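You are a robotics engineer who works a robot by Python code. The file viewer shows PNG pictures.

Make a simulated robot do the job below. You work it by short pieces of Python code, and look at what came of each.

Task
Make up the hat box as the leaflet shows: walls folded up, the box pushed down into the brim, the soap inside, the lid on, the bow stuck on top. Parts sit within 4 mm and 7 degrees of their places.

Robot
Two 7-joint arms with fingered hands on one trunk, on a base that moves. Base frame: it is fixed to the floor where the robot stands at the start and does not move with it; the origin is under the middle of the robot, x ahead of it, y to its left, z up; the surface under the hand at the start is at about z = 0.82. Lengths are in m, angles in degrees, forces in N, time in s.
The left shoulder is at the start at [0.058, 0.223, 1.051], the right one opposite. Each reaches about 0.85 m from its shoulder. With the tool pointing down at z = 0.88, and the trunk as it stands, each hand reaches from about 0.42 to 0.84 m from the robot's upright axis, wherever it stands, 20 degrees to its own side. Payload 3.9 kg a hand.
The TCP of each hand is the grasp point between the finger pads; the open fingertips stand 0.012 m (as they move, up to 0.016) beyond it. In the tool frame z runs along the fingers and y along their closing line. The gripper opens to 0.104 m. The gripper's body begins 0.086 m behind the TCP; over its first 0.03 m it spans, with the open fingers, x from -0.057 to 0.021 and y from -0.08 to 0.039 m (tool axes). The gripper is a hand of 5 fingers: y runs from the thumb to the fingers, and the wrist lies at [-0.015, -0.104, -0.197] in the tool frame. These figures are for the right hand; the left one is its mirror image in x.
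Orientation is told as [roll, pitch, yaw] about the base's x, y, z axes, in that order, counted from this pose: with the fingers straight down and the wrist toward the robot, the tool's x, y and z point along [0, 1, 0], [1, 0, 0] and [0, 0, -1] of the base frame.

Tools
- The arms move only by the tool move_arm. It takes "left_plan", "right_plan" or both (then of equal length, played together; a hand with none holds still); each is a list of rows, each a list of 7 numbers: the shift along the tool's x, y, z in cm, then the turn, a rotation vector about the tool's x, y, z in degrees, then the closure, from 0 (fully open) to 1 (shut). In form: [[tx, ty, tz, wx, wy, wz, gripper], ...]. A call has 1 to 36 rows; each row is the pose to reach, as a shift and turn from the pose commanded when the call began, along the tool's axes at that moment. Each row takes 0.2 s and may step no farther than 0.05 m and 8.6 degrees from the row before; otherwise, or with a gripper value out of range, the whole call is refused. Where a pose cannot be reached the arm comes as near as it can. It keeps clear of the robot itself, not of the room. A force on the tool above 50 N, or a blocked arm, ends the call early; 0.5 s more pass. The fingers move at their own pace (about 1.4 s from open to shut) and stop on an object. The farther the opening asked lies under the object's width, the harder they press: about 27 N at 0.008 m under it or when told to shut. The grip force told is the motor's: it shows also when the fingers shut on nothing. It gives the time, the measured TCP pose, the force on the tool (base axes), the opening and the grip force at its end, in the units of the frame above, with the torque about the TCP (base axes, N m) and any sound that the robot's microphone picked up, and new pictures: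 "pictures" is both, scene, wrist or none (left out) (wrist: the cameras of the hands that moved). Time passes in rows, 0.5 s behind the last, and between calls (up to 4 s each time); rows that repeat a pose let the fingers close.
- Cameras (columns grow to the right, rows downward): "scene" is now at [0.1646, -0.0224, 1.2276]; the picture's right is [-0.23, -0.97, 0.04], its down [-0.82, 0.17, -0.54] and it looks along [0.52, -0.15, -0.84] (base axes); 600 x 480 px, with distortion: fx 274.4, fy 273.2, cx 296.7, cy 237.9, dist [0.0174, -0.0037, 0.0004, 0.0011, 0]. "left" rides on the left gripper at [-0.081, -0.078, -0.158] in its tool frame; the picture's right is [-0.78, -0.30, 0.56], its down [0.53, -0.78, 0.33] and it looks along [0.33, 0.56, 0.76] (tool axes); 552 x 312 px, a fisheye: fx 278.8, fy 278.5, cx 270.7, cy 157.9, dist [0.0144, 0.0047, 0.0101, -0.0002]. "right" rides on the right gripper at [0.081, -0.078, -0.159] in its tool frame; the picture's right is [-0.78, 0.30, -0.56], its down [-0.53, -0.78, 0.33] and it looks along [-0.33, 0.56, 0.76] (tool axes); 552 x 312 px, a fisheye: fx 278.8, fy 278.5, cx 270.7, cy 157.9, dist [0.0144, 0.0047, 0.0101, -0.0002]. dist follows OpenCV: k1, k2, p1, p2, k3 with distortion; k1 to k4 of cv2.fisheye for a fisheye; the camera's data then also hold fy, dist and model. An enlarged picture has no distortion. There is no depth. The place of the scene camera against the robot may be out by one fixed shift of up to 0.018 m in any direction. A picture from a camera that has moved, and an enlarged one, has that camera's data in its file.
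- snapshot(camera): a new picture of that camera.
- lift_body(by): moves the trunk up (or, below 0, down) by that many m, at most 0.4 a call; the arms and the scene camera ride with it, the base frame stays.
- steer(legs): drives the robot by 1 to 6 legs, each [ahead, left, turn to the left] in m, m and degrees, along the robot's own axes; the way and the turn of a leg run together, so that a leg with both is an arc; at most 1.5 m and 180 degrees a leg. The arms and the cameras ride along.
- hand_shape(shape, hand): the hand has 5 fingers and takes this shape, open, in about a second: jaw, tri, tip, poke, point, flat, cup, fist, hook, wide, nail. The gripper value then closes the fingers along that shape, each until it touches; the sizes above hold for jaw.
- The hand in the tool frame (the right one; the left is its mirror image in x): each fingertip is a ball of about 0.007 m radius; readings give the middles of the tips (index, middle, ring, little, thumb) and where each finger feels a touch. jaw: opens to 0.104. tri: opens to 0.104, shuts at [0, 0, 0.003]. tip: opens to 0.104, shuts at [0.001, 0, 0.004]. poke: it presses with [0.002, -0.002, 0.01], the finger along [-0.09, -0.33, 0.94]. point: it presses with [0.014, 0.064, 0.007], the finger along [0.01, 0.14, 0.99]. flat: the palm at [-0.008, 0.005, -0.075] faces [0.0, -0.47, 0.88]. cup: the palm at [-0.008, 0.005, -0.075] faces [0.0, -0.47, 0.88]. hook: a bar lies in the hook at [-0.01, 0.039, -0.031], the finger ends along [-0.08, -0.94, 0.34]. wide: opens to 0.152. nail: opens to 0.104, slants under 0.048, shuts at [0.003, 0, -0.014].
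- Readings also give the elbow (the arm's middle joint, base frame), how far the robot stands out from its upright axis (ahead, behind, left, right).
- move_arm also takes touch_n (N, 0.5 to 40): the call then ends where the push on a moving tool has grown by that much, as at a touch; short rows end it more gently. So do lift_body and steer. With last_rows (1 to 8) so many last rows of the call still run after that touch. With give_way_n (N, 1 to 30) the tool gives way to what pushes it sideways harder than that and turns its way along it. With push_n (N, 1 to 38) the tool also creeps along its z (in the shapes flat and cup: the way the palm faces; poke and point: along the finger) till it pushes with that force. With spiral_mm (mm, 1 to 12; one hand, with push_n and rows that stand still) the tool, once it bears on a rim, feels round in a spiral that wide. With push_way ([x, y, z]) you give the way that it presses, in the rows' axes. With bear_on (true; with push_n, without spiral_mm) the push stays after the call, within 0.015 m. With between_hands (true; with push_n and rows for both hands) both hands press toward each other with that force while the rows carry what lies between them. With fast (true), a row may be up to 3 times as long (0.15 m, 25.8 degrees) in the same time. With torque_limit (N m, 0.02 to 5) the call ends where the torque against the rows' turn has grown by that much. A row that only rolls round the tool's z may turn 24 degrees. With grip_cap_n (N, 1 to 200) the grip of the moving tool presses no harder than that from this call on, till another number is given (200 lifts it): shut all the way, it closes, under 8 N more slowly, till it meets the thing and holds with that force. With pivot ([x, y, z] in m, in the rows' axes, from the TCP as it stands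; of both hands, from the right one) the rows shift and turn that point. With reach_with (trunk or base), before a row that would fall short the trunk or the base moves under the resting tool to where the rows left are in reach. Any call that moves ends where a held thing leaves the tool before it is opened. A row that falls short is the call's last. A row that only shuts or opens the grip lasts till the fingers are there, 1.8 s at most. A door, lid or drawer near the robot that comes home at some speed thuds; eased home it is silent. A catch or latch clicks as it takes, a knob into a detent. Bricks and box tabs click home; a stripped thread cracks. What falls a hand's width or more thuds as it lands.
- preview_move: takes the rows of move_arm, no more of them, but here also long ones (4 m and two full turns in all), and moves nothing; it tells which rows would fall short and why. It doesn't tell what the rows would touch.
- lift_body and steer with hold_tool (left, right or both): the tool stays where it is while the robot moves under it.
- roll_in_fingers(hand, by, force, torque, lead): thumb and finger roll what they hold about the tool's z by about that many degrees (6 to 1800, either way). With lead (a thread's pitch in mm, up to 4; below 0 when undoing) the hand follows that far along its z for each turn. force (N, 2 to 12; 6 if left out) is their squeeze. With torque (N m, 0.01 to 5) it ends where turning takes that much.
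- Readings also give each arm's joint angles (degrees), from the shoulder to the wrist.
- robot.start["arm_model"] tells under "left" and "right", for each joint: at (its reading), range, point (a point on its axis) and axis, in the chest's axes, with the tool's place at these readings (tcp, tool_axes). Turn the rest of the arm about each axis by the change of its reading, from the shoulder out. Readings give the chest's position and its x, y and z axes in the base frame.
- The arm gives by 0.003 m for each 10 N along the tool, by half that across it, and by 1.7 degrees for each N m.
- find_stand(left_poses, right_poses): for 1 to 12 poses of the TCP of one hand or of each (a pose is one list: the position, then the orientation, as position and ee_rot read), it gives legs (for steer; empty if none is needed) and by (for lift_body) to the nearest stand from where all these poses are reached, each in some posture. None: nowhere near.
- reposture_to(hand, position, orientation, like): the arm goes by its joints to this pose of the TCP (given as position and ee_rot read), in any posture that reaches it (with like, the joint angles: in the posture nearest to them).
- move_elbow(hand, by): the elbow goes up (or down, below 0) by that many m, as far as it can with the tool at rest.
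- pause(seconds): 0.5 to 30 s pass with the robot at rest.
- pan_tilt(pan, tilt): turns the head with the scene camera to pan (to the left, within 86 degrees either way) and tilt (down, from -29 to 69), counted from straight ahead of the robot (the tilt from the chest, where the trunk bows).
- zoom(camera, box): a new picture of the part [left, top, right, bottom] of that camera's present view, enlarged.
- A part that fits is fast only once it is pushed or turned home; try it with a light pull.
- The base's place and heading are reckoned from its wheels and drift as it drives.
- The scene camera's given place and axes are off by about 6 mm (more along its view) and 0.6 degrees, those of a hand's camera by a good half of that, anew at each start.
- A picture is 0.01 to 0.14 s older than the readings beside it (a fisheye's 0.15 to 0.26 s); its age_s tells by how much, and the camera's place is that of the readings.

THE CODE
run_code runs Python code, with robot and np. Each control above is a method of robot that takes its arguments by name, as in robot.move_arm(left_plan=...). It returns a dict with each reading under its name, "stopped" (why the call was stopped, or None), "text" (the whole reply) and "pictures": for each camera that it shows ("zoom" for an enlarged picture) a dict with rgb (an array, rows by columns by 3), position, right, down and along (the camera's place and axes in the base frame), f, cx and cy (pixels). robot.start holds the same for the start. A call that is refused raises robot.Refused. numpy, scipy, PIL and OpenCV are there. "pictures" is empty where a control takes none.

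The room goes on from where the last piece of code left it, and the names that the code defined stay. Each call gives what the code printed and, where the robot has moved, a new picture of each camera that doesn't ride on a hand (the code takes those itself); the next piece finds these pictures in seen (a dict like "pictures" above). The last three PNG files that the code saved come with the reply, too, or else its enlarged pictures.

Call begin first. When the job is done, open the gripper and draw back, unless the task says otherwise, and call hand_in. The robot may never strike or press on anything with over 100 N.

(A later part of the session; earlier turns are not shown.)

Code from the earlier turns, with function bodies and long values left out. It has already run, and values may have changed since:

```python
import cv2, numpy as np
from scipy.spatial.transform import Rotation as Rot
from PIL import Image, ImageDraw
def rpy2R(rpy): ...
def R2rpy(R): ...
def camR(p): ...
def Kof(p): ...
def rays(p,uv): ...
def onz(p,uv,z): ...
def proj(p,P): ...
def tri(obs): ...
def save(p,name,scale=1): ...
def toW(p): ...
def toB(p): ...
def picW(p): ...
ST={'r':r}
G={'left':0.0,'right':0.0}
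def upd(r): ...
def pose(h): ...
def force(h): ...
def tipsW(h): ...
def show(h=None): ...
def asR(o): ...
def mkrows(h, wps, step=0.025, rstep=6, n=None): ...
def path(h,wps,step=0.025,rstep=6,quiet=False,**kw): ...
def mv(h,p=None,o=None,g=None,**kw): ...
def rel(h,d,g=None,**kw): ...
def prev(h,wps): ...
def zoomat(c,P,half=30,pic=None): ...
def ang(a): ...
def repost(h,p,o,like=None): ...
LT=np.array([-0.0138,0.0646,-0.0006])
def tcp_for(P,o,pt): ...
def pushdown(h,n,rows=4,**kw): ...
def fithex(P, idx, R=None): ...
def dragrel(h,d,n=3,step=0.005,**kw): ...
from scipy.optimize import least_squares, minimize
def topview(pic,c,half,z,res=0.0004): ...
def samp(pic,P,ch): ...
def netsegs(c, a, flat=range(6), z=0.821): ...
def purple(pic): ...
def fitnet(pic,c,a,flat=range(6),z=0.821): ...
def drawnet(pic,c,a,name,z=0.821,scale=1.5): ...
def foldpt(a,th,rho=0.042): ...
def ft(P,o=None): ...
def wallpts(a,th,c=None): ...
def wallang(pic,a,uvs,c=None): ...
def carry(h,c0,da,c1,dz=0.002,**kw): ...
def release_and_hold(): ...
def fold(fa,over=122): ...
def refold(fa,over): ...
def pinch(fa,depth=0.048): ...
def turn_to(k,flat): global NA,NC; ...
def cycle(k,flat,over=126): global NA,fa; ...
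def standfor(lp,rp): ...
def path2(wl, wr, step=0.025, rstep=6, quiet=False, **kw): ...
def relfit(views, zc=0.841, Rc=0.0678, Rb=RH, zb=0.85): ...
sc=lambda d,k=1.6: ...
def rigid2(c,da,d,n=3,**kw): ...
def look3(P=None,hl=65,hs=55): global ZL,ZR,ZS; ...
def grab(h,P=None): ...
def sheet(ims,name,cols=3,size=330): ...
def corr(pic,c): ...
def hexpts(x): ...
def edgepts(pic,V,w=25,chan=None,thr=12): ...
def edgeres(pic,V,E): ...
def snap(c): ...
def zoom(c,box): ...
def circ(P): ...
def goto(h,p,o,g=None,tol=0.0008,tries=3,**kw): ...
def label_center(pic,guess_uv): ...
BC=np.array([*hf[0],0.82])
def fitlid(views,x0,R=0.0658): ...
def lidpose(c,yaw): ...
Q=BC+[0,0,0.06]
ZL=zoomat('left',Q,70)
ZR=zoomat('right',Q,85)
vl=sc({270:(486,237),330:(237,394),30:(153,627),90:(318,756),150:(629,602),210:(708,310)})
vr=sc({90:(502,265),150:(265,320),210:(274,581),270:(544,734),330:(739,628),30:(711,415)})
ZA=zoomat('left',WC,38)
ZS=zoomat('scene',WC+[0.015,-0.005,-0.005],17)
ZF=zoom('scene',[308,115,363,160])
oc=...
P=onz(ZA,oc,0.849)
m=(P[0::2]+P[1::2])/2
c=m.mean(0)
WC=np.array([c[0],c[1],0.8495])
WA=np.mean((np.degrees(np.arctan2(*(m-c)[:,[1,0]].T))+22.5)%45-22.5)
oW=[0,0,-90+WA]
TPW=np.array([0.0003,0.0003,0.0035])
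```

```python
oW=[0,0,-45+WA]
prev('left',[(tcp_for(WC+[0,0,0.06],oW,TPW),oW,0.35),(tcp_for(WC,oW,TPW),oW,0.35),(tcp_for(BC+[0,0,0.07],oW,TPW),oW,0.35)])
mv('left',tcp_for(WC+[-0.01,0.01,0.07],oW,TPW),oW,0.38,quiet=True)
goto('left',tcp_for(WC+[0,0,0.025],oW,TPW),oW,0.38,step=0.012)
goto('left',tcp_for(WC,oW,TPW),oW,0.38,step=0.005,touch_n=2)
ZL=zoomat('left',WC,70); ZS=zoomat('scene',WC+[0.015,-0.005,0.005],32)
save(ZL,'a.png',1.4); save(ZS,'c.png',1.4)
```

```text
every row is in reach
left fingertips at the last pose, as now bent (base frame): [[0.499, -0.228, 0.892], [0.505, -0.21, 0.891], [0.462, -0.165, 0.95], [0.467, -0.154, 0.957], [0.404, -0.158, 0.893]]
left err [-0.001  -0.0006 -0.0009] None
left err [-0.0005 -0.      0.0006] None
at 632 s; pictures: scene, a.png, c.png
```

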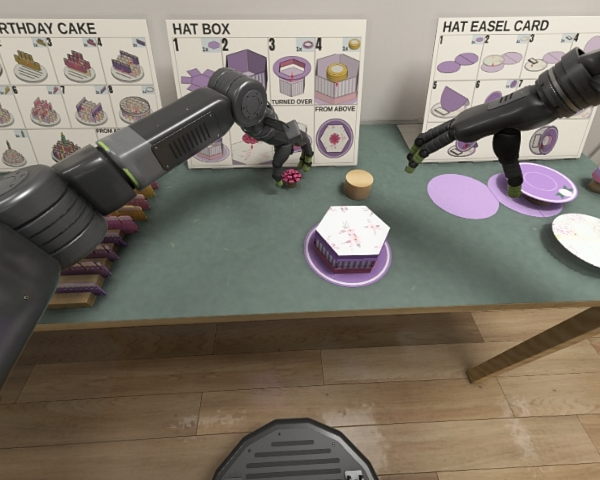

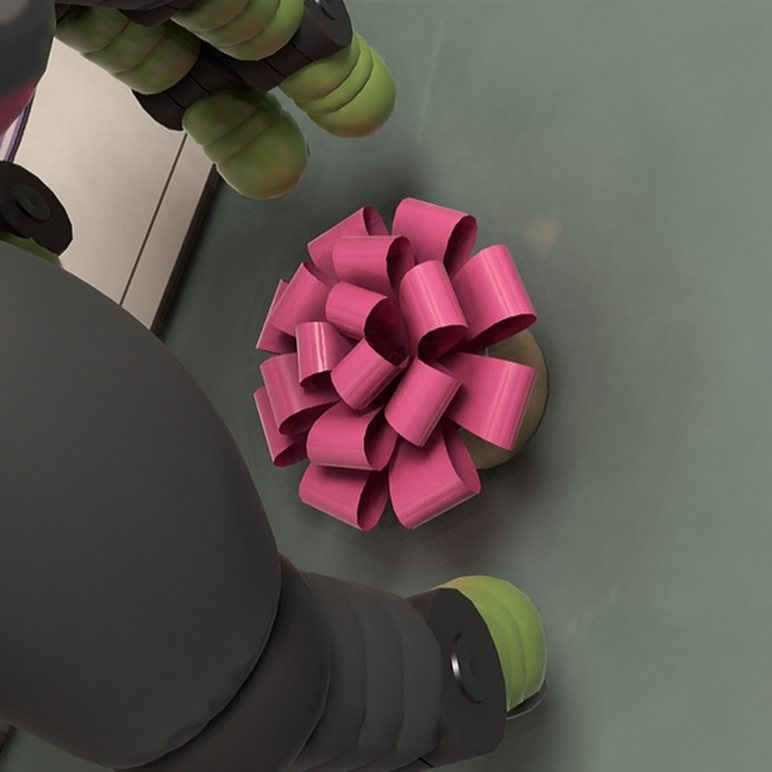

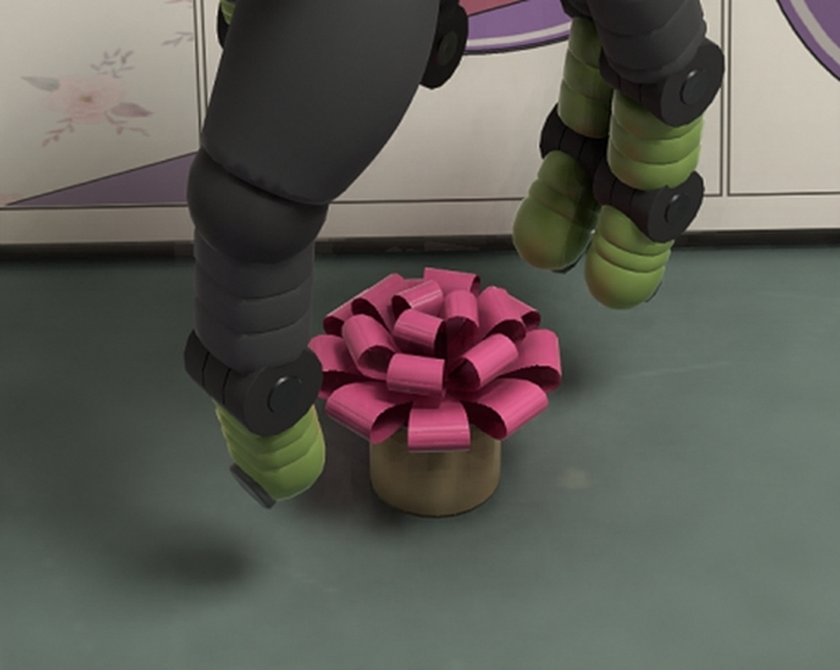

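```python
def overlay(pic,sets,name,scale=1.4):
    im=Image.fromarray(np.asarray(pic['rgb']).astype(np.uint8)); im=im.resize((int(im.width*scale),int(im.height*scale)),Image.LANCZOS); d=ImageDraw.Draw(im)
    for P_,col in sets:
        for u_,v_ in (proj(pic,P_)+0.5)*scale-0.5: d.ellipse([u_-3,v_-3,u_+3,v_+3],fill=col)
    im.save(name)
overlay(ZL,[(onz(ZA,oc,0.849),(255,255,0)),(onz(ZA,oc,0.845),(0,255,255)),(tipsW('left'),(255,0,0))],'a.png')
print(tipsW('left'))
```

```text
[[ 0.7587 -0.074   0.849 ]
 [ 0.7714 -0.0607  0.8492]
 [ 0.7509 -0.0172  0.9081]
 [ 0.7583 -0.0084  0.9155]
 [ 0.7102 -0.0112  0.851 ]]
at 632 s; pictures: a.png
```

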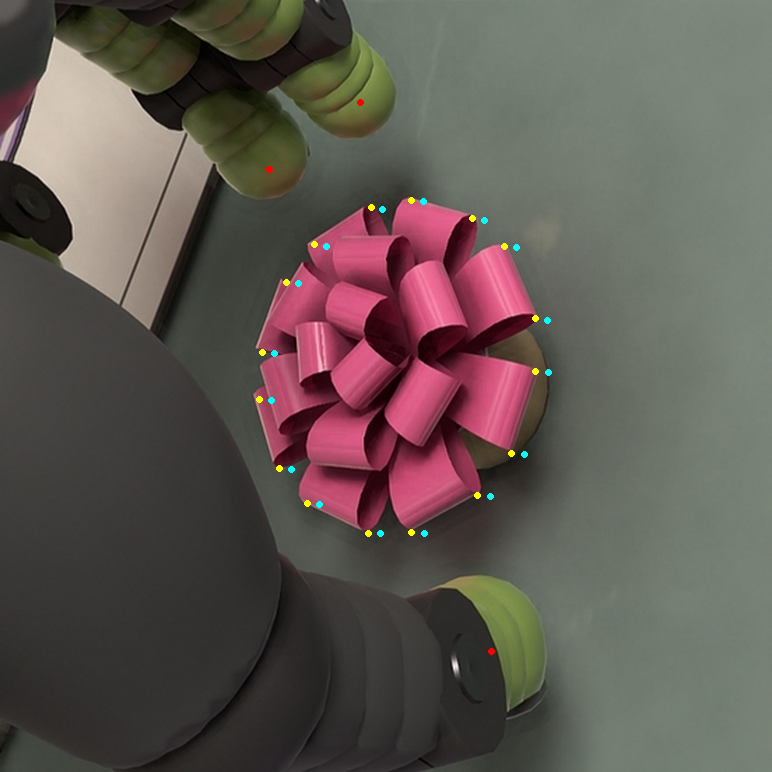

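```python
r=path('left',[(None,None,0.46),(None,None,0.53),(None,None,0.6),(None,None,0.85,7)],grip_cap_n=4); print(r['left_fingertips'])
PG=pose('left')[0]
ZL=zoomat('left',WC,70); overlay(ZL,[(onz(ZA,oc,0.8495),(255,255,0))],'a.png')
r=rel('left',[0,0,0.01],step=0.003,quiet=True)
r=rel('left',[0,0,0.03],step=0.008)
upd(robot.pause(seconds=0.5))
dP=pose('left')[0]-PG
ZL=zoomat('left',WC+dP,70); overlay(ZL,[(onz(ZA,oc,0.8495)+dP,(255,255,0))],'b.png')
ZS=zoomat('scene',WC+[0.015,-0.005,0.025],36); save(ZS,'c.png',1.4)
```

```text
left p [ 0.7379 -0.0393  0.8535] rpy [  0.1   0.1 -45.7] F [-0.  -0.1  0.9] w 0.0393 ff 3.6 q [90.1, 11.9, -74.6, 60.2, 75.3, -60.4, 0.8] {'left_touch': [[-0.006, 0.0204, 0.0046], [0.0085, 0.0218, 0.0051], None, None, [-0.0001, -0.021, 0.005]]}
{'t': 635.3}
[[-0.0087, 0.0258, 0.004], [0.0089, 0.0267, 0.0041], [0.0252, -0.0057, -0.0622], [0.0352, -0.007, -0.0676], [0.0003, -0.0264, 0.0028]]
left p [ 0.7399 -0.04    0.8739] rpy [  0.    0.2 -45.7] F [-0.1 -0.2  0.5] w 0.0196 ff 3.8 q [91.5, 11.5, -73.4, 59.9, 75.6, -62.4, 0.8] {}
{'stopped': 'stopped in row 3 (left hand): the held thing left the tool; the commanded pose is now the measured one', 't': 637.8, 'stopped in row 3 (left hand)': 'the held thing left the tool; the commanded pose is now the measured one'}
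at 638 s; pictures: scene, a.png, b.png, c.png
```

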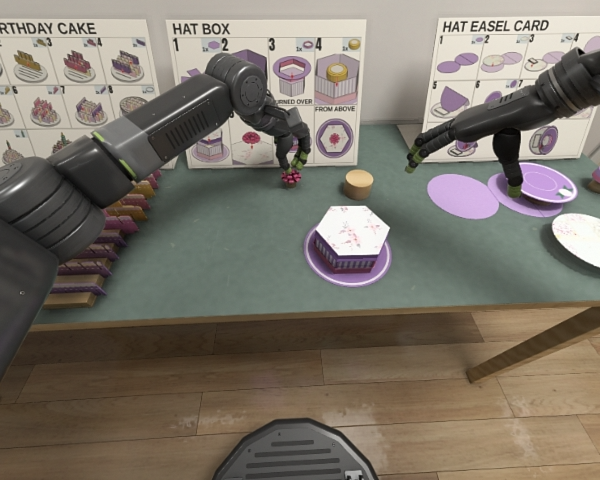

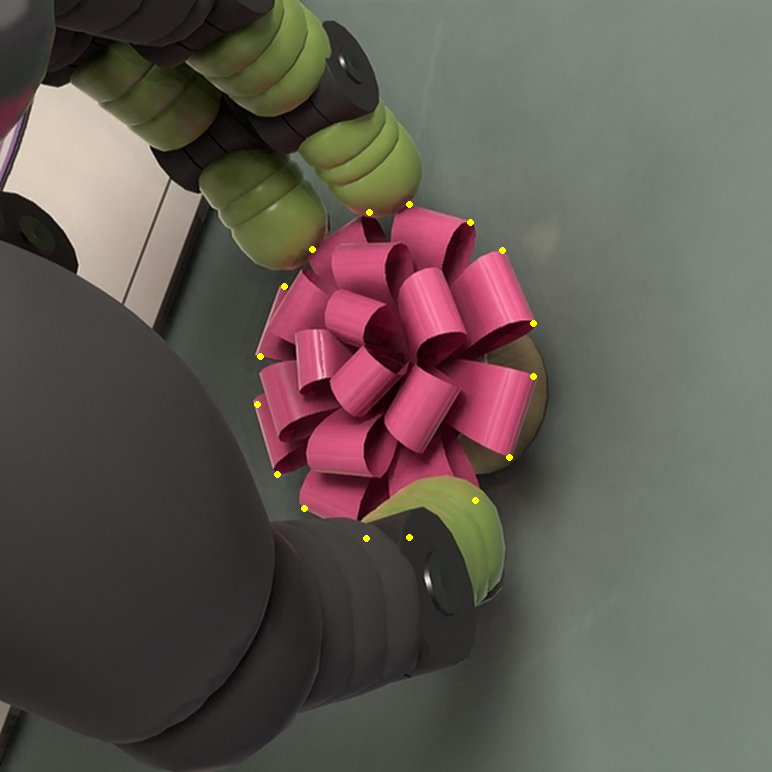

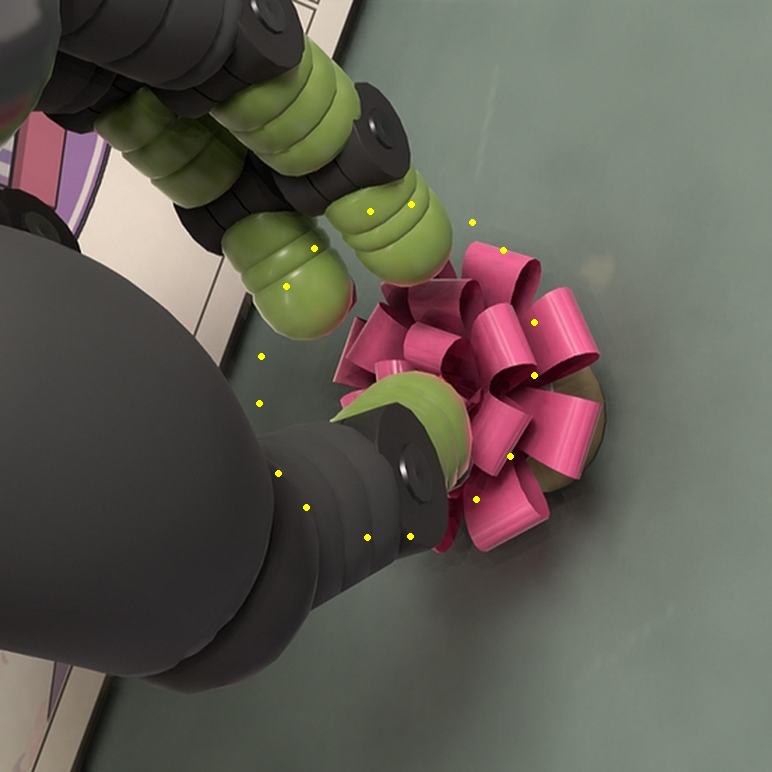

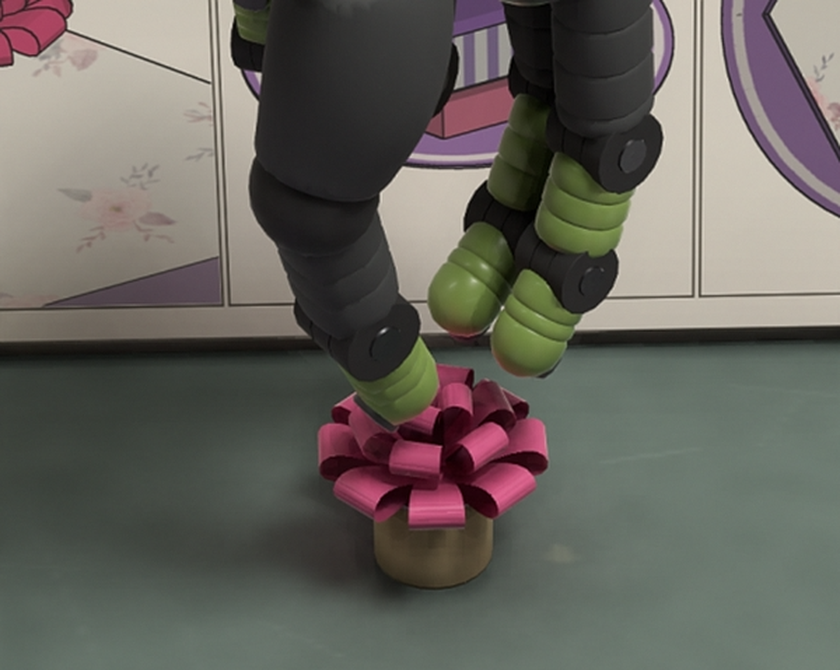

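```python
path('left',[(None,None,0.6),(None,None,0.38,4)],quiet=True)
ZL=zoomat('left',WC,70); overlay(ZL,[(onz(ZA,oc,0.8495),(255,255,0))],'a.png')
goto('left',tcp_for(WC+[0,0,-0.0042],oW,TPW),oW,0.38,step=0.005,touch_n=2)
r=path('left',[(None,None,0.46),(None,None,0.53),(None,None,0.6),(None,None,0.85,7)],grip_cap_n=5); print(r['left_fingertips'])
PG=pose('left')[0]
for i in range(3):
    r=path('left',[(pose('left')[0]+[0,0,0.002],None,None),(None,None,None,3)])
ZL=zoomat('left',WC,70); overlay(ZL,[(onz(ZA,oc,0.8495)+pose('left')[0]-PG,(255,255,0))],'b.png')
ZS=zoomat('scene',WC+[0.015,-0.005,0.01],30); save(ZS,'c.png',1.4)
```

```text
left err [ 0.0004  0.0002 -0.0002] None
left p [ 0.739  -0.0389  0.8487] rpy [ -0.4  -0.2 -46.3] F [ 0.8  0.1 -1.3] w 0.0391 ff 4.7 q [88.9, 11.9, -73.4, 59.8, 74.9, -60.2, -0.5] {'left_touch': [[-0.0063, 0.0204, 0.0038], [0.0067, 0.0224, 0.0035], None, None, [-0.0002, -0.0211, 0.0028]]}
{'t': 646.6}
[[-0.0093, 0.0265, 0.0048], [0.0087, 0.0261, 0.0042], [0.0252, -0.0049, -0.0643], [0.037, -0.0066, -0.0692], [-0.0007, -0.0268, 0.0029]]
left p [ 0.7394 -0.0414  0.8513] rpy [ -0.4  -0.3 -46.3] F [-0.  -0.9  0.2] w 0.0388 ff 5.0 q [89.1, 11.7, -73.3, 59.7, 74.9, -60.4, -0.5] {'left_touch': [[-0.0057, 0.0211, 0.004], [0.0078, 0.0224, 0.004], None, None, [0.0004, -0.021, 0.0035]]}
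{'t': 647.5}
left p [ 0.7408 -0.039   0.8535] rpy [ -0.4  -0.2 -46.3] F [-0.2  0.  -0.3] w 0.0388 ff 5.0 q [89.3, 11.8, -73.2, 59.7, 75.1, -60.6, -0.6] {'left_touch': [[-0.0062, 0.0209, 0.0041], [0.0078, 0.0212, 0.0035], None, None, [0.0004, -0.0203, 0.0034]]}
{'t': 648.4}
left p [ 0.7385 -0.038   0.8548] rpy [ -0.4  -0.2 -46.3] F [ 0.6 -0.1 -1. ] w 0.0388 ff 5.2 q [89.4, 11.8, -73.1, 59.6, 75.1, -60.8, -0.7] {'left_touch': [[-0.0057, 0.0217, 0.0037], [0.0075, 0.0224, 0.0041], None, None, [-0.0001, -0.0211, 0.0032]]}
{'t': 649.3}
at 649 s; pictures: scene, a.png, b.png, c.png
```

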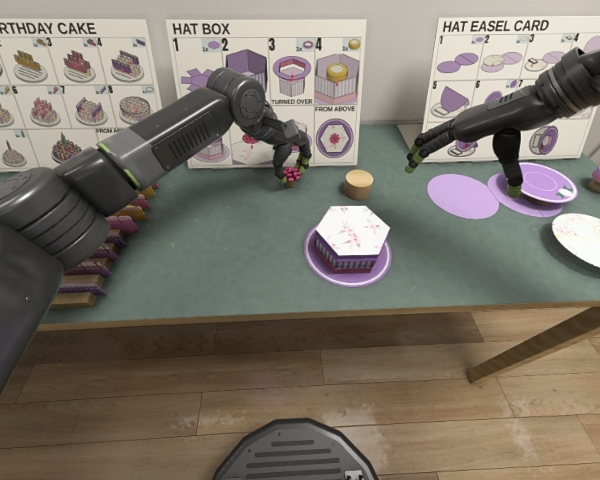

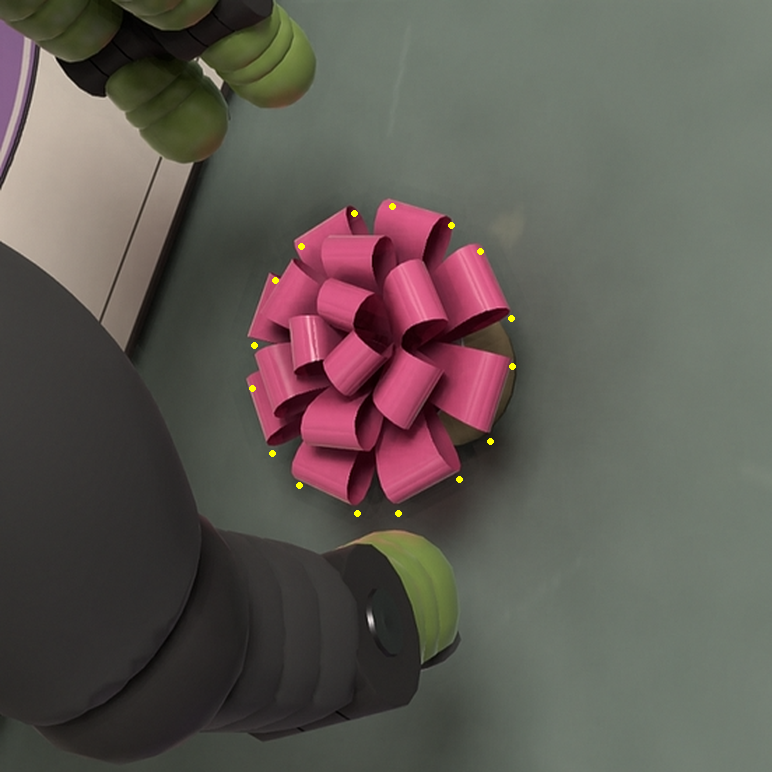

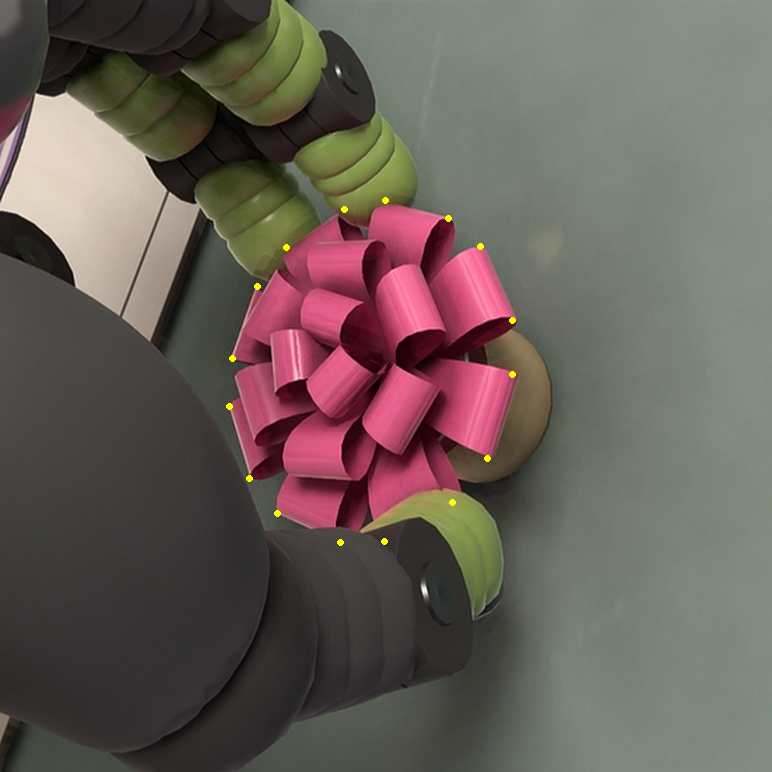

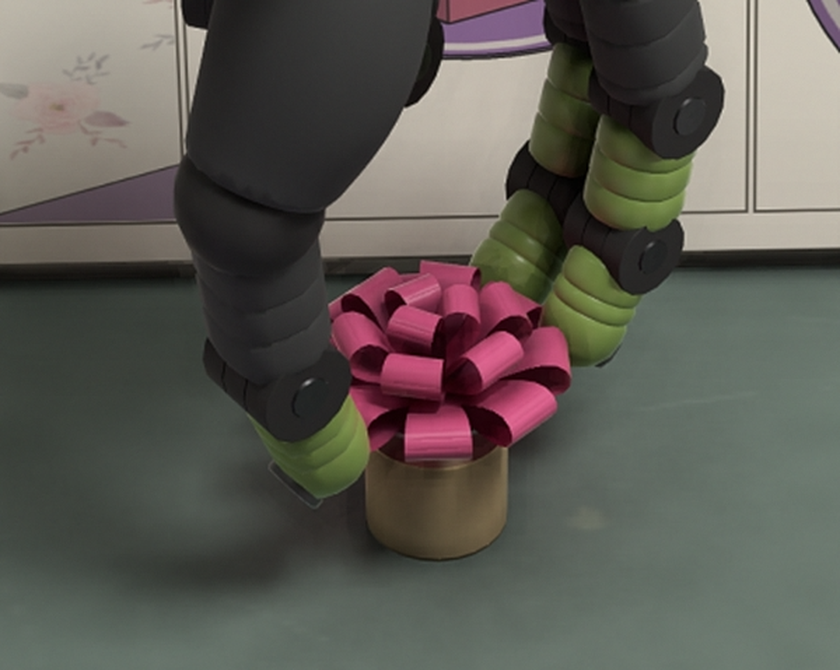

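```python
r=rel('left',[0,0,0.06],step=0.008,quiet=True); print(r['stopped'])
LCn=np.array([0.5435,-0.1415,0.8803])
oW2=[0,0,-45+WA-0.4]
r=mv('left',LCn+[0,0,0.035],oW2,step=0.015,quiet=True); print(r['stopped'])
goto('left',LCn+[0,0,0.019],oW2,step=0.004,tol=0.0015,touch_n=2); show('left')
mv('right',[0.55,-0.29,0.93],[0,-8,55],0.14,quiet=True); upd(robot.pause(seconds=0.5))
ZL=zoomat('left',LCn+[0,0,0.005],125); ZR=zoomat('right',LCn+[0,0,0.005],80); ZS=zoomat('scene',LCn+[0.015,-0.005,0.0],45)
save(ZL,'a.png',1.6); save(ZR,'b.png',1.6); save(ZS,'c.png',1.6)
```

```text
None
None
left err [-0.0001  0.0003 -0.0003] None
left p [ 0.5434 -0.1412  0.899 ] rpy [ -0.    0.1 -46.1] F [-0.1  0.   0.6] w 0.0388 ff 4.8 q [94.1, 10.3, -78.8, 100.1, 61.9, -73.9, 44.2] {'left_touch': [[-0.0058, 0.0209, 0.0045], [0.0073, 0.0218, 0.0041], None, None, [0.0007, -0.0205, 0.0024]]}
{'t': 656.0}
at 658 s; pictures: scene, a.png, b.png, c.png
```

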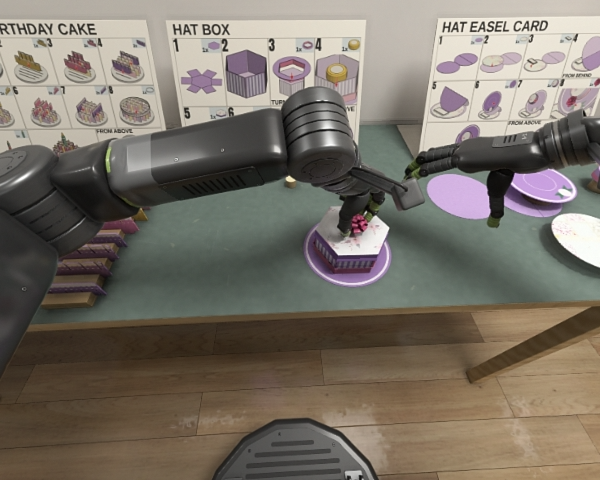

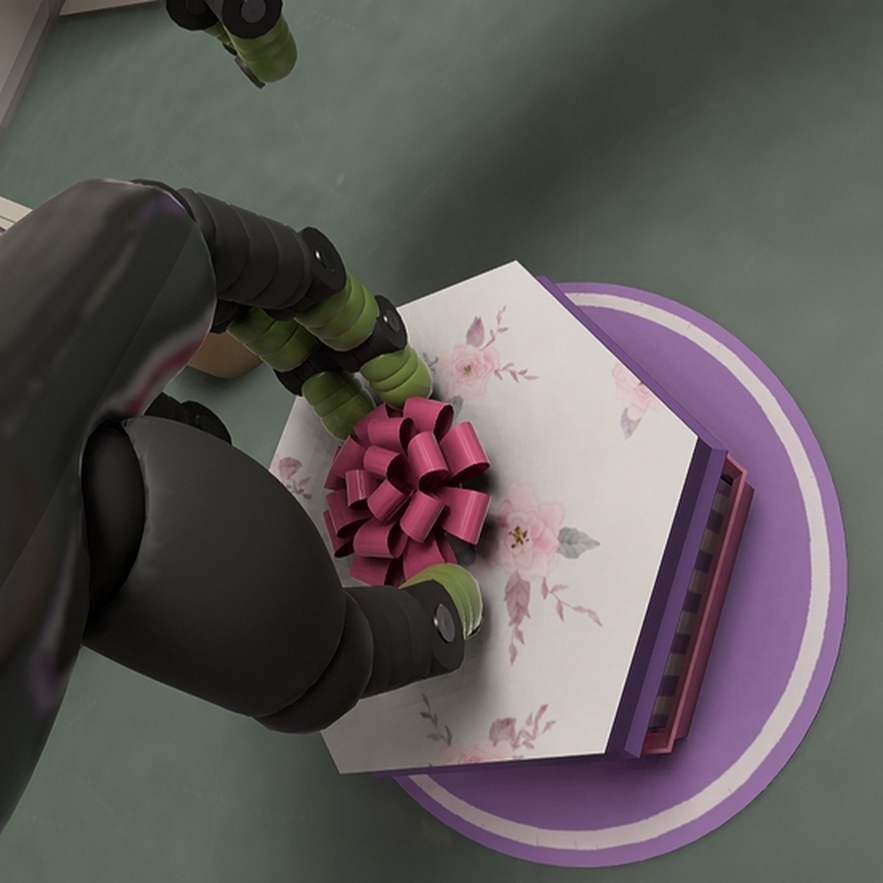

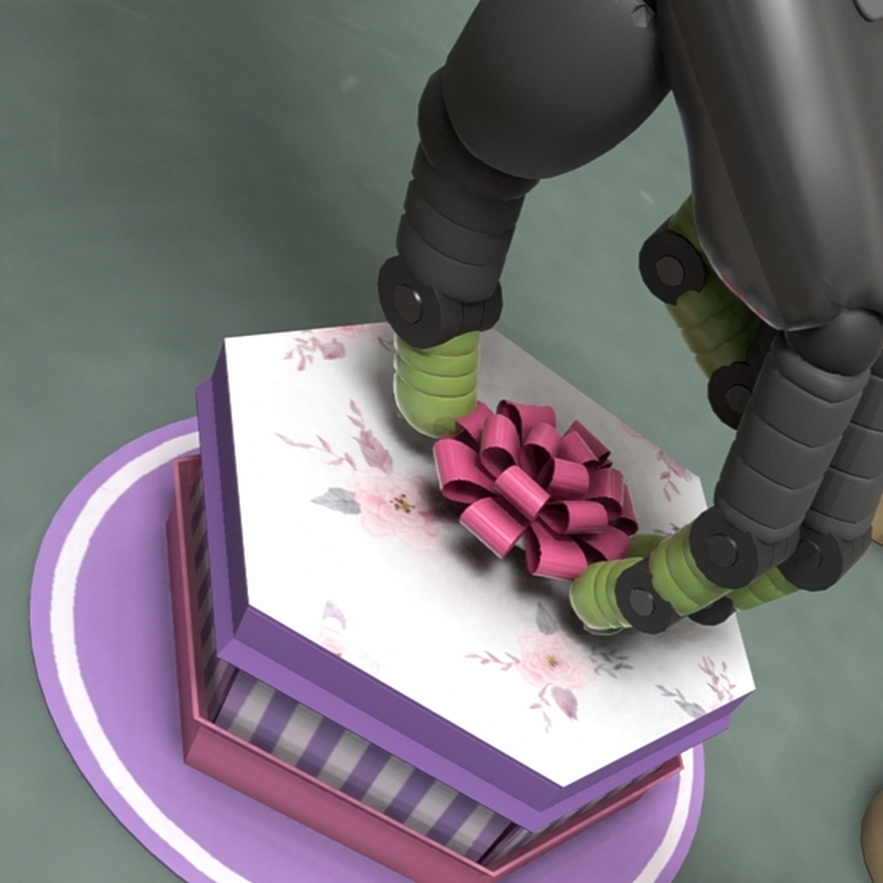

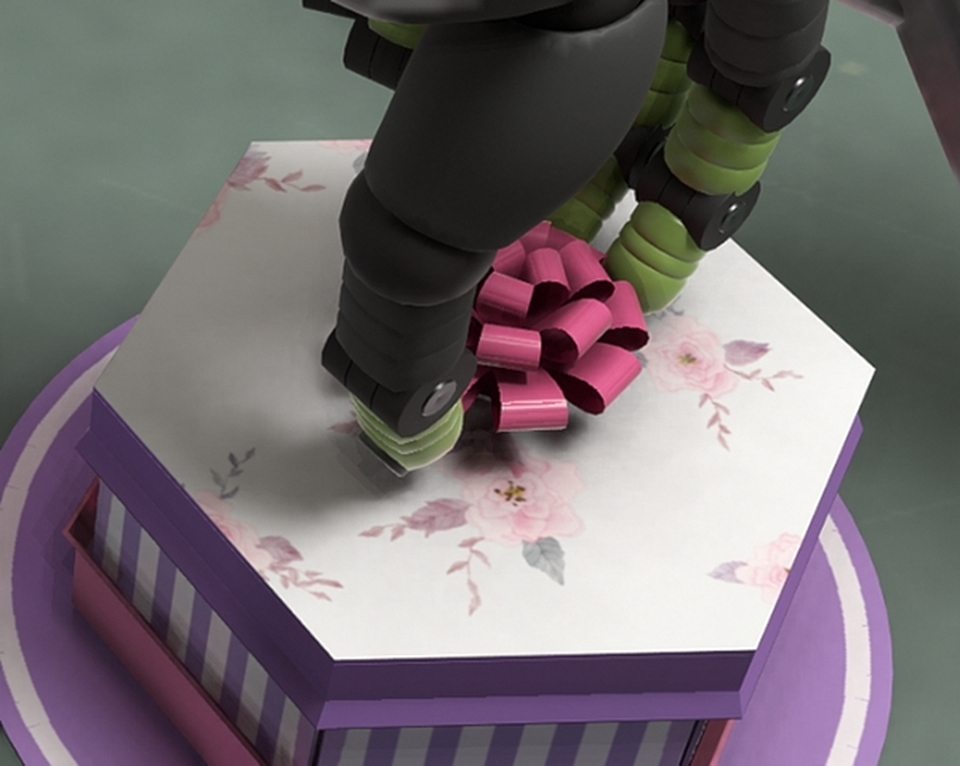

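```python
def bowrel(views,zb=0.9):
    # lid fixed at origin; each camera gets a free small shift
    def res(x):
        o=[]; Rm=Rot.from_rotvec(np.radians(x[3:6])).as_matrix()
        for i,(pic,vb,vl) in enumerate(views):
            sh=x[7+3*i:10+3*i]
            for a_,uv in vb.items(): o+=list(proj(pic,LCn+x[:3]+Rm@(0.0228*ang(a_+x[6]))+sh)[0]-np.array(uv))
            for a_,uv in vl.items(): o+=list(proj(pic,LCn+0.0658*ang(a_+x[6])+sh)[0]-np.array(uv))
        return np.array(o+list(x[3:5]/3))
    x0=np.zeros(7+3*len(views)); x0[2]=zb-LCn[2]
    s=least_squares(res,x0); print('bow off',s.x[:3],'rot',s.x[3:6].round(1),'lid yaw',s.x[6].round(1),'shifts',s.x[7:],'rms',np.sqrt(np.mean(s.fun**2)).round(2)); return s.x
x=bowrel([(ZL,sc({166.6:(477,545),193.4:(489,495),211.6:(490,465),238.4:(469,421),256.6:(453,405)}),sc({270:(516,260),210:(698,435),150:(605,753),90:(340,774)})),
 (ZR,sc({166.6:(432,445),193.4:(441,492),211.6:(459,518),238.4:(503,558),256.6:(531,573)}),sc({150:(225,337),210:(248,604),270:(564,787),330:(756,689)})),
 (ZS,sc({166.6:(497,430),193.4:(566,427),211.6:(602,410),238.4:(642,368)}),sc({90:(93,390),150:(334,660),210:(755,650),270:(875,369),30:(253,142)}))])
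print(pose('left')[0])
```

```text
bow off [-0.0004 -0.0012  0.0135] rot [-1.2  0.4  1. ] lid yaw -1.3 shifts [ 0.0017  0.0003  0.0014  0.0018 -0.0013  0.0022  0.0137 -0.0045  0.0044] rms 1.09
[ 0.5434 -0.1411  0.899 ]
at 658 s; pictures: none, as the robot has not moved
```

```python
p,R=pose('left'); R2=Rot.from_euler('z',-1,degrees=True).as_matrix()@R
r=path('left',[(p+[0.0004,0.001,-0.002],R2,None),(p+[0.0004,0.001,-0.014],R2,None)],step=0.001,touch_n=3)
ZL=zoomat('left',LCn+[0,0,0.005],125); ZR=zoomat('right',LCn+[0,0,0.005],80); ZS=zoomat('scene',LCn+[0.015,-0.005,0.0],45)
save(ZL,'a.png',1.6); save(ZR,'b.png',1.6); save(ZS,'c.png',1.6)
```

```text
left p [ 0.5434 -0.1407  0.8919] rpy [  0.3   0.  -47.2] F [-0.7 -0.   0.3] w 0.0389 ff 4.4 q [93.4, 10.8, -79.0, 100.2, 61.5, -73.1, 42.9] {'left_touch': [[-0.0065, 0.0221, 0.0053], [0.0083, 0.0217, 0.0036], None, None, [0.0, -0.0214, 0.0033]]}
{'stopped': "stopped in row 10 (left hand): the force on the tool changed by as much as was asked; the commanded pose now lies on the row's line, as far along as the tool got", 't': 660.7, 'stopped in row 10 (left hand)': "the force on the tool changed by as much as was asked; the commanded pose now lies on the row's line, as far along as the tool got"}
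at 661 s; pictures: scene, a.png, b.png, c.png
```

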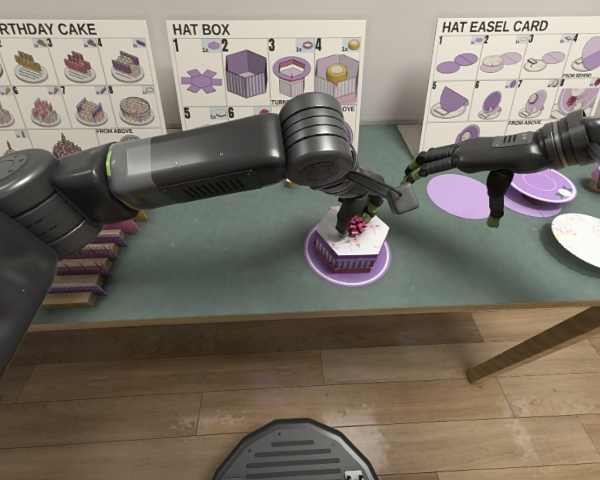

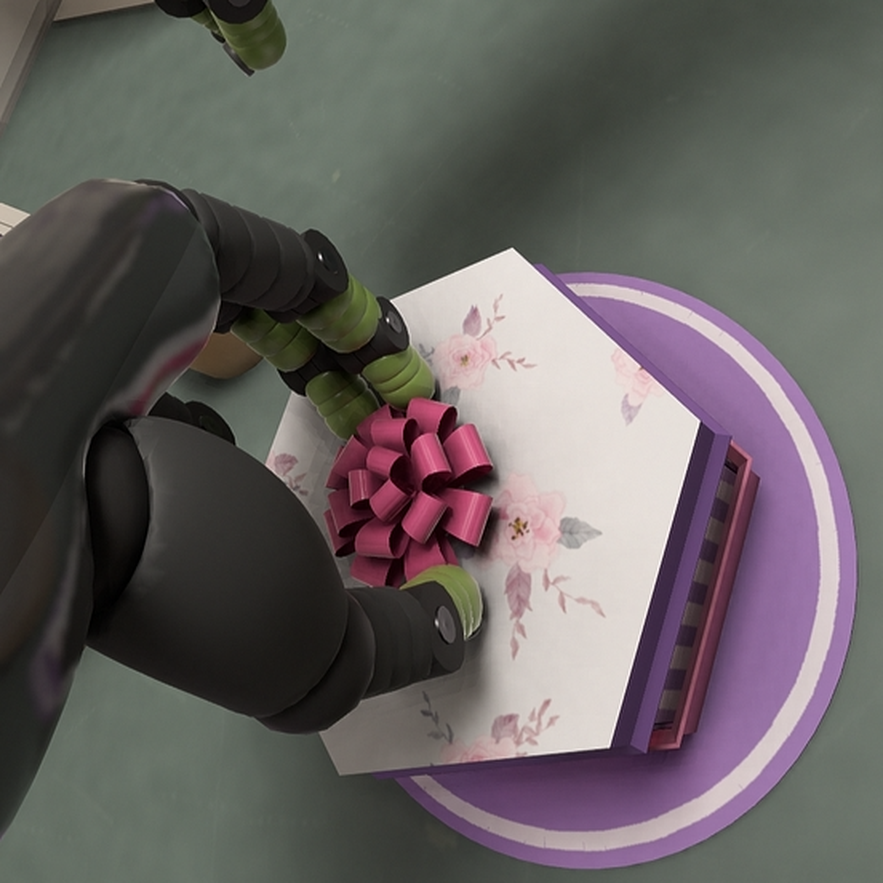

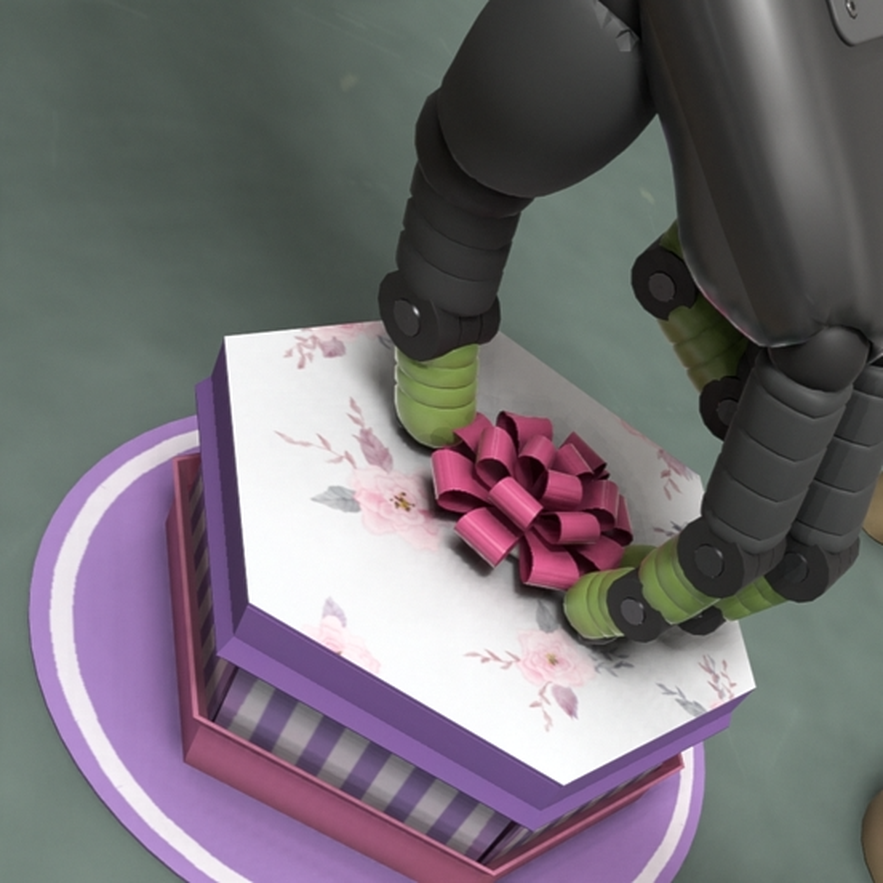

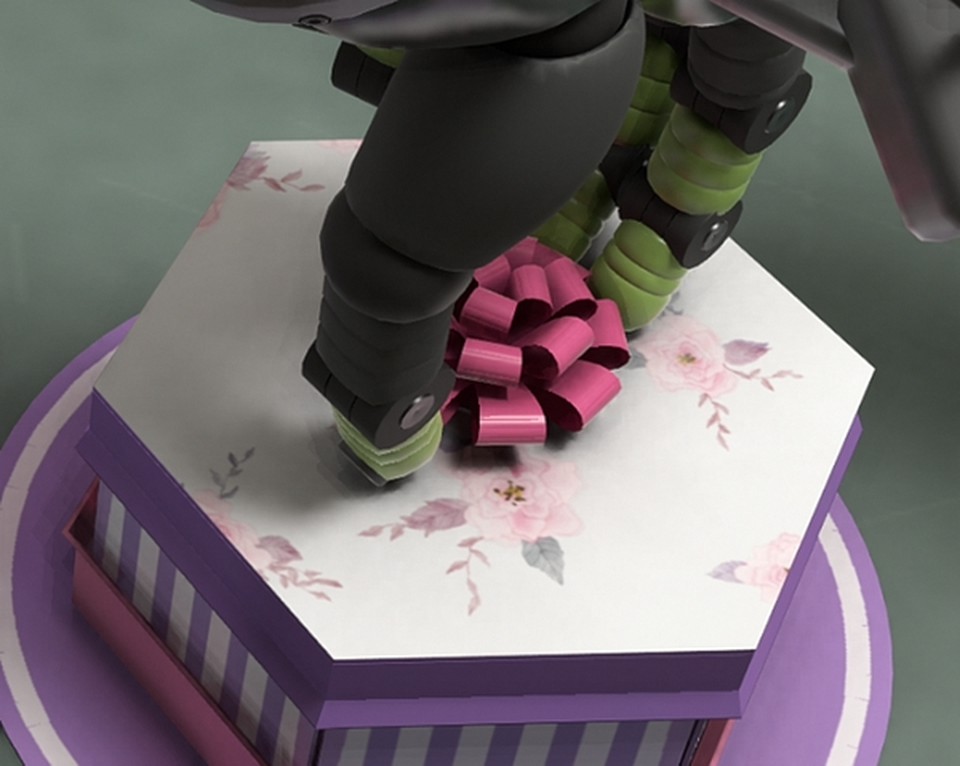

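```python
p,R=pose('left')
path('left',[(p+[0,0,0.0005],None,0.66),(None,None,0.6),(None,None,0.56),(None,None,0.52),(None,None,0.46),(None,None,0.42,3)])
rel('left',[0,0,0.04],step=0.007,quiet=True)
mv('left',[0.585,-0.035,0.97],[0,8,-15],0.4,quiet=True); upd(robot.pause(seconds=0.5))
ZL=zoomat('left',LCn+[0,0,0.005],85); ZR=zoomat('right',LCn+[0,0,0.005],80); ZS=zoomat('scene',LCn+[0.015,-0.005,0.0],45)
save(ZL,'a.png',1.6); save(ZR,'b.png',1.6); save(ZS,'c.png',1.6)
```

```text
left p [ 0.5438 -0.1397  0.8948] rpy [  0.4   0.  -47.2] F [0.4 0.1 0.1] w 0.0596 ff 0.1 q [93.5, 10.8, -79.0, 100.2, 61.6, -73.1, 42.9] {}
{'t': 663.3}
at 667 s; pictures: scene, a.png, b.png, c.png
```

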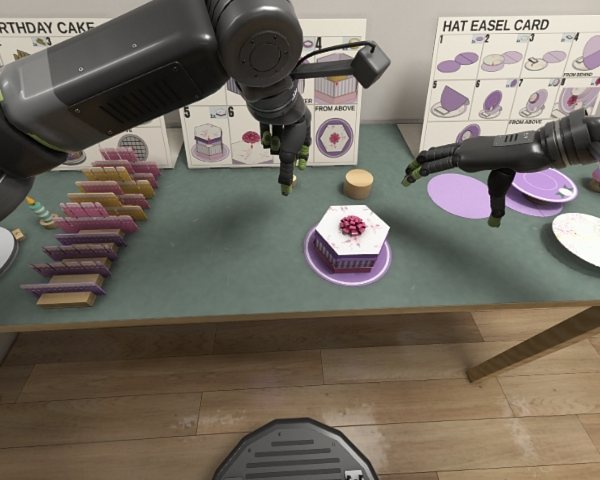

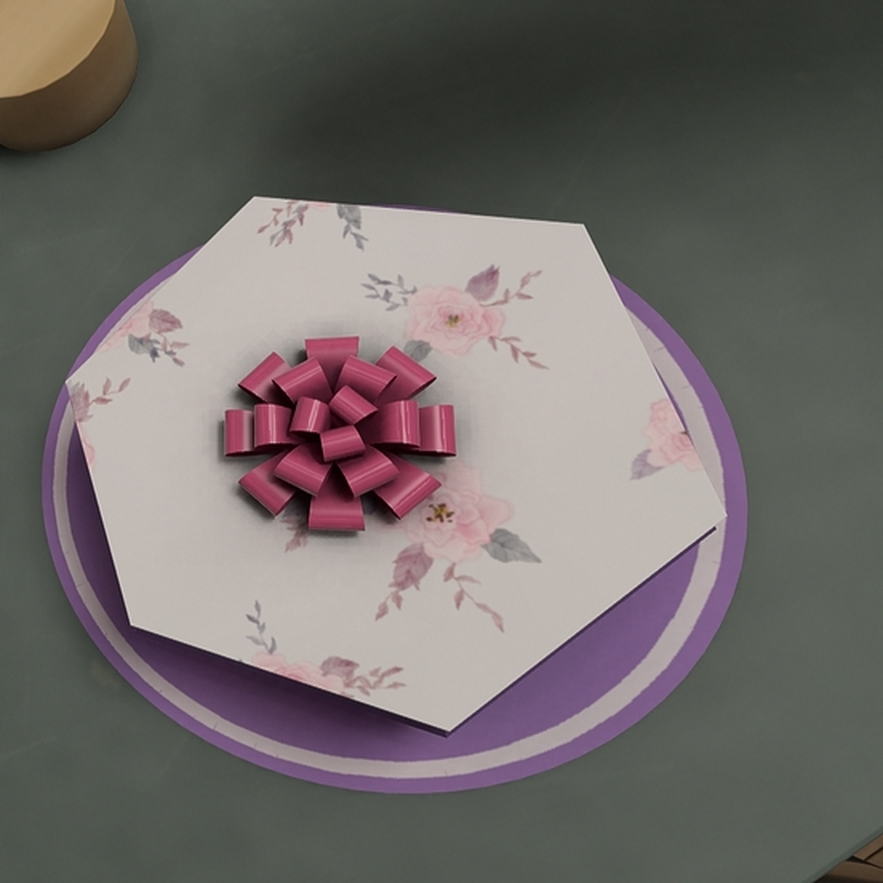

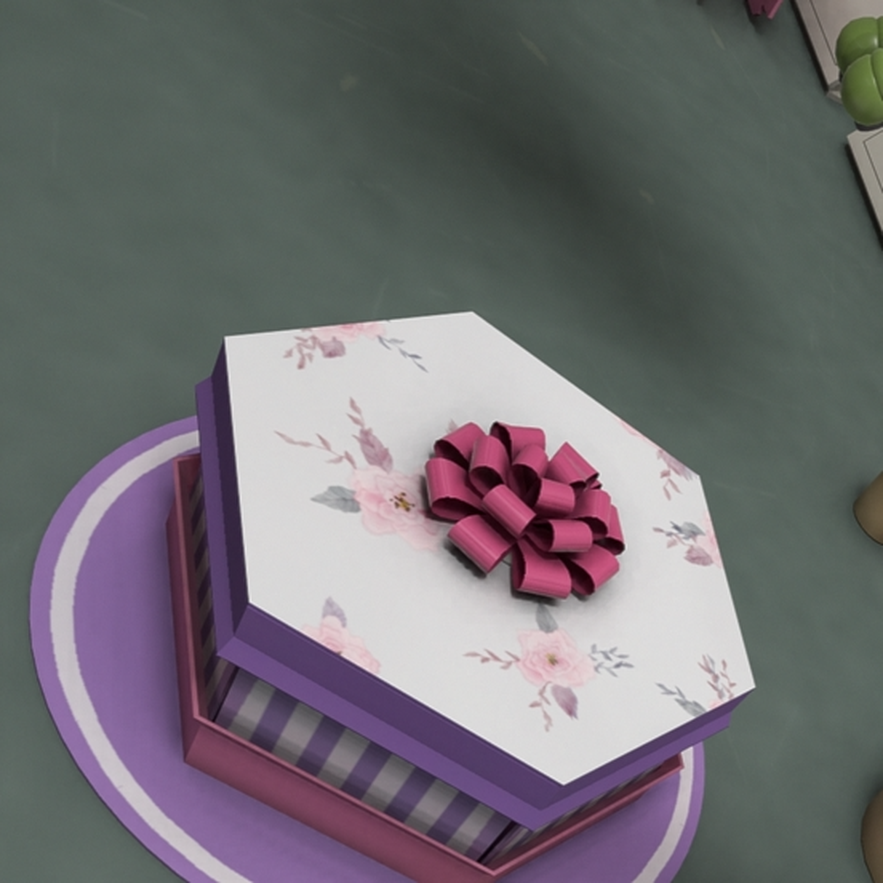

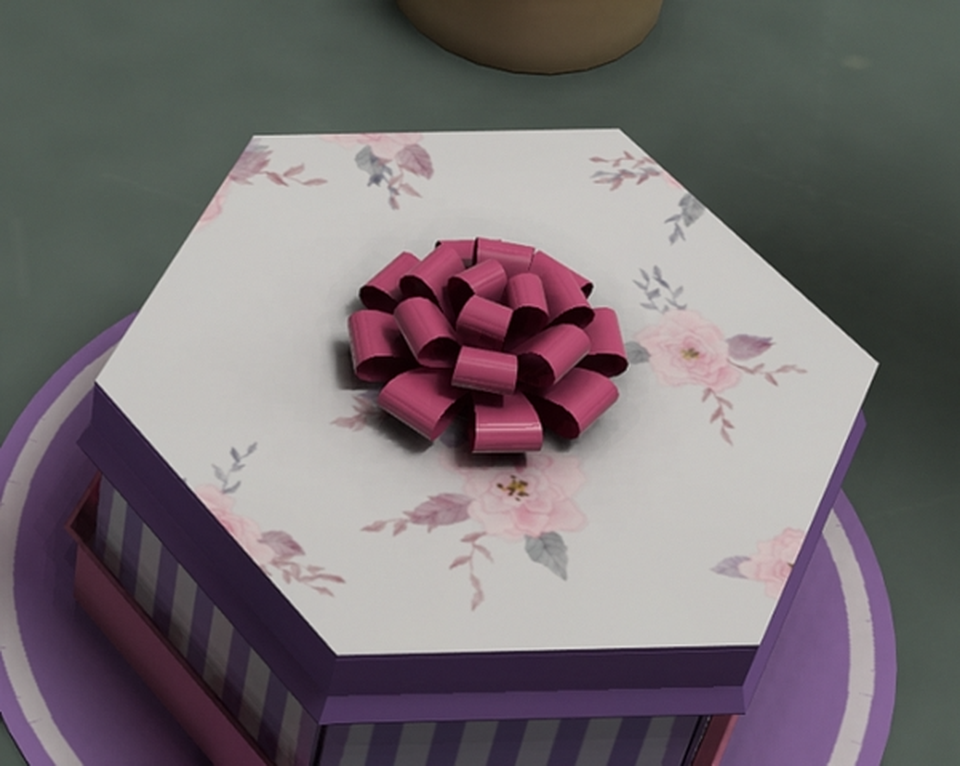

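```python
lv=np.array([[254,196],[66,381],[132,624],[448,732],[725,518],[583,224]])/1.6
hl_=fithex(onz(ZL,lv,0.8805),range(6)); print('lid',hl_)
ob=np.array([[305,338],[358,337],[393,345],[437,377],[454,404],[456,456],[441,484],[398,519],[364,530],[308,529],[273,515],[238,480],[225,456],[225,410],[238,383],[273,351]])/1.6
P=onz(ZL,ob,0.887); m=(P[0::2]+P[1::2])/2; c=m.mean(0); print('bow',c,c[:2]-hl_[0],np.linalg.norm(m-c,axis=1).mean(),np.mean((np.degrees(np.arctan2(*(m-c)[:,[1,0]].T))+22.5)%45-22.5))
BWC=np.array([c[0],c[1],0.8805])
mv('left',[0.56,0.02,0.98],[0,10,-50],0.4,quiet=True)
upd(robot.hand_shape(shape='point',hand='left')); G['left']=0
oB=[0,8,-60]
mv('left',tcp_for(BWC+[0,0,0.07],oB,LT),oB,0,quiet=True)
LTm=np.array(ST['r']['left_fingertips'][0]); print(LTm)
goto('left',tcp_for(BWC+[0,0,0.034],oB,LT),oB,0,step=0.01,tol=0.0015,touch_n=2)
print(tipsW('left')[0]-BWC)
ZR=zoomat('right',LCn+[0,0,0.015],70); ZS=zoomat('scene',LCn+[0.015,-0.005,0.01],45)
save(ZR,'b.png',1.4); save(ZS,'c.png',1.4)
```

```text
lid (array([ 0.5446, -0.1412]), np.float64(-31.796866419659985), np.float64(0.06600225634784868), np.float64(0.0004026560710941364))
bow [ 0.546  -0.1402  0.887 ] [0.0014 0.0009] 0.022517968586449298 -2.580918837485614
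[-0.0139  0.0622 -0.0004]
left err [ 0.0011 -0.0007 -0.0009] None
[0.     0.0011 0.0329]
at 676 s; pictures: scene, b.png, c.png
```

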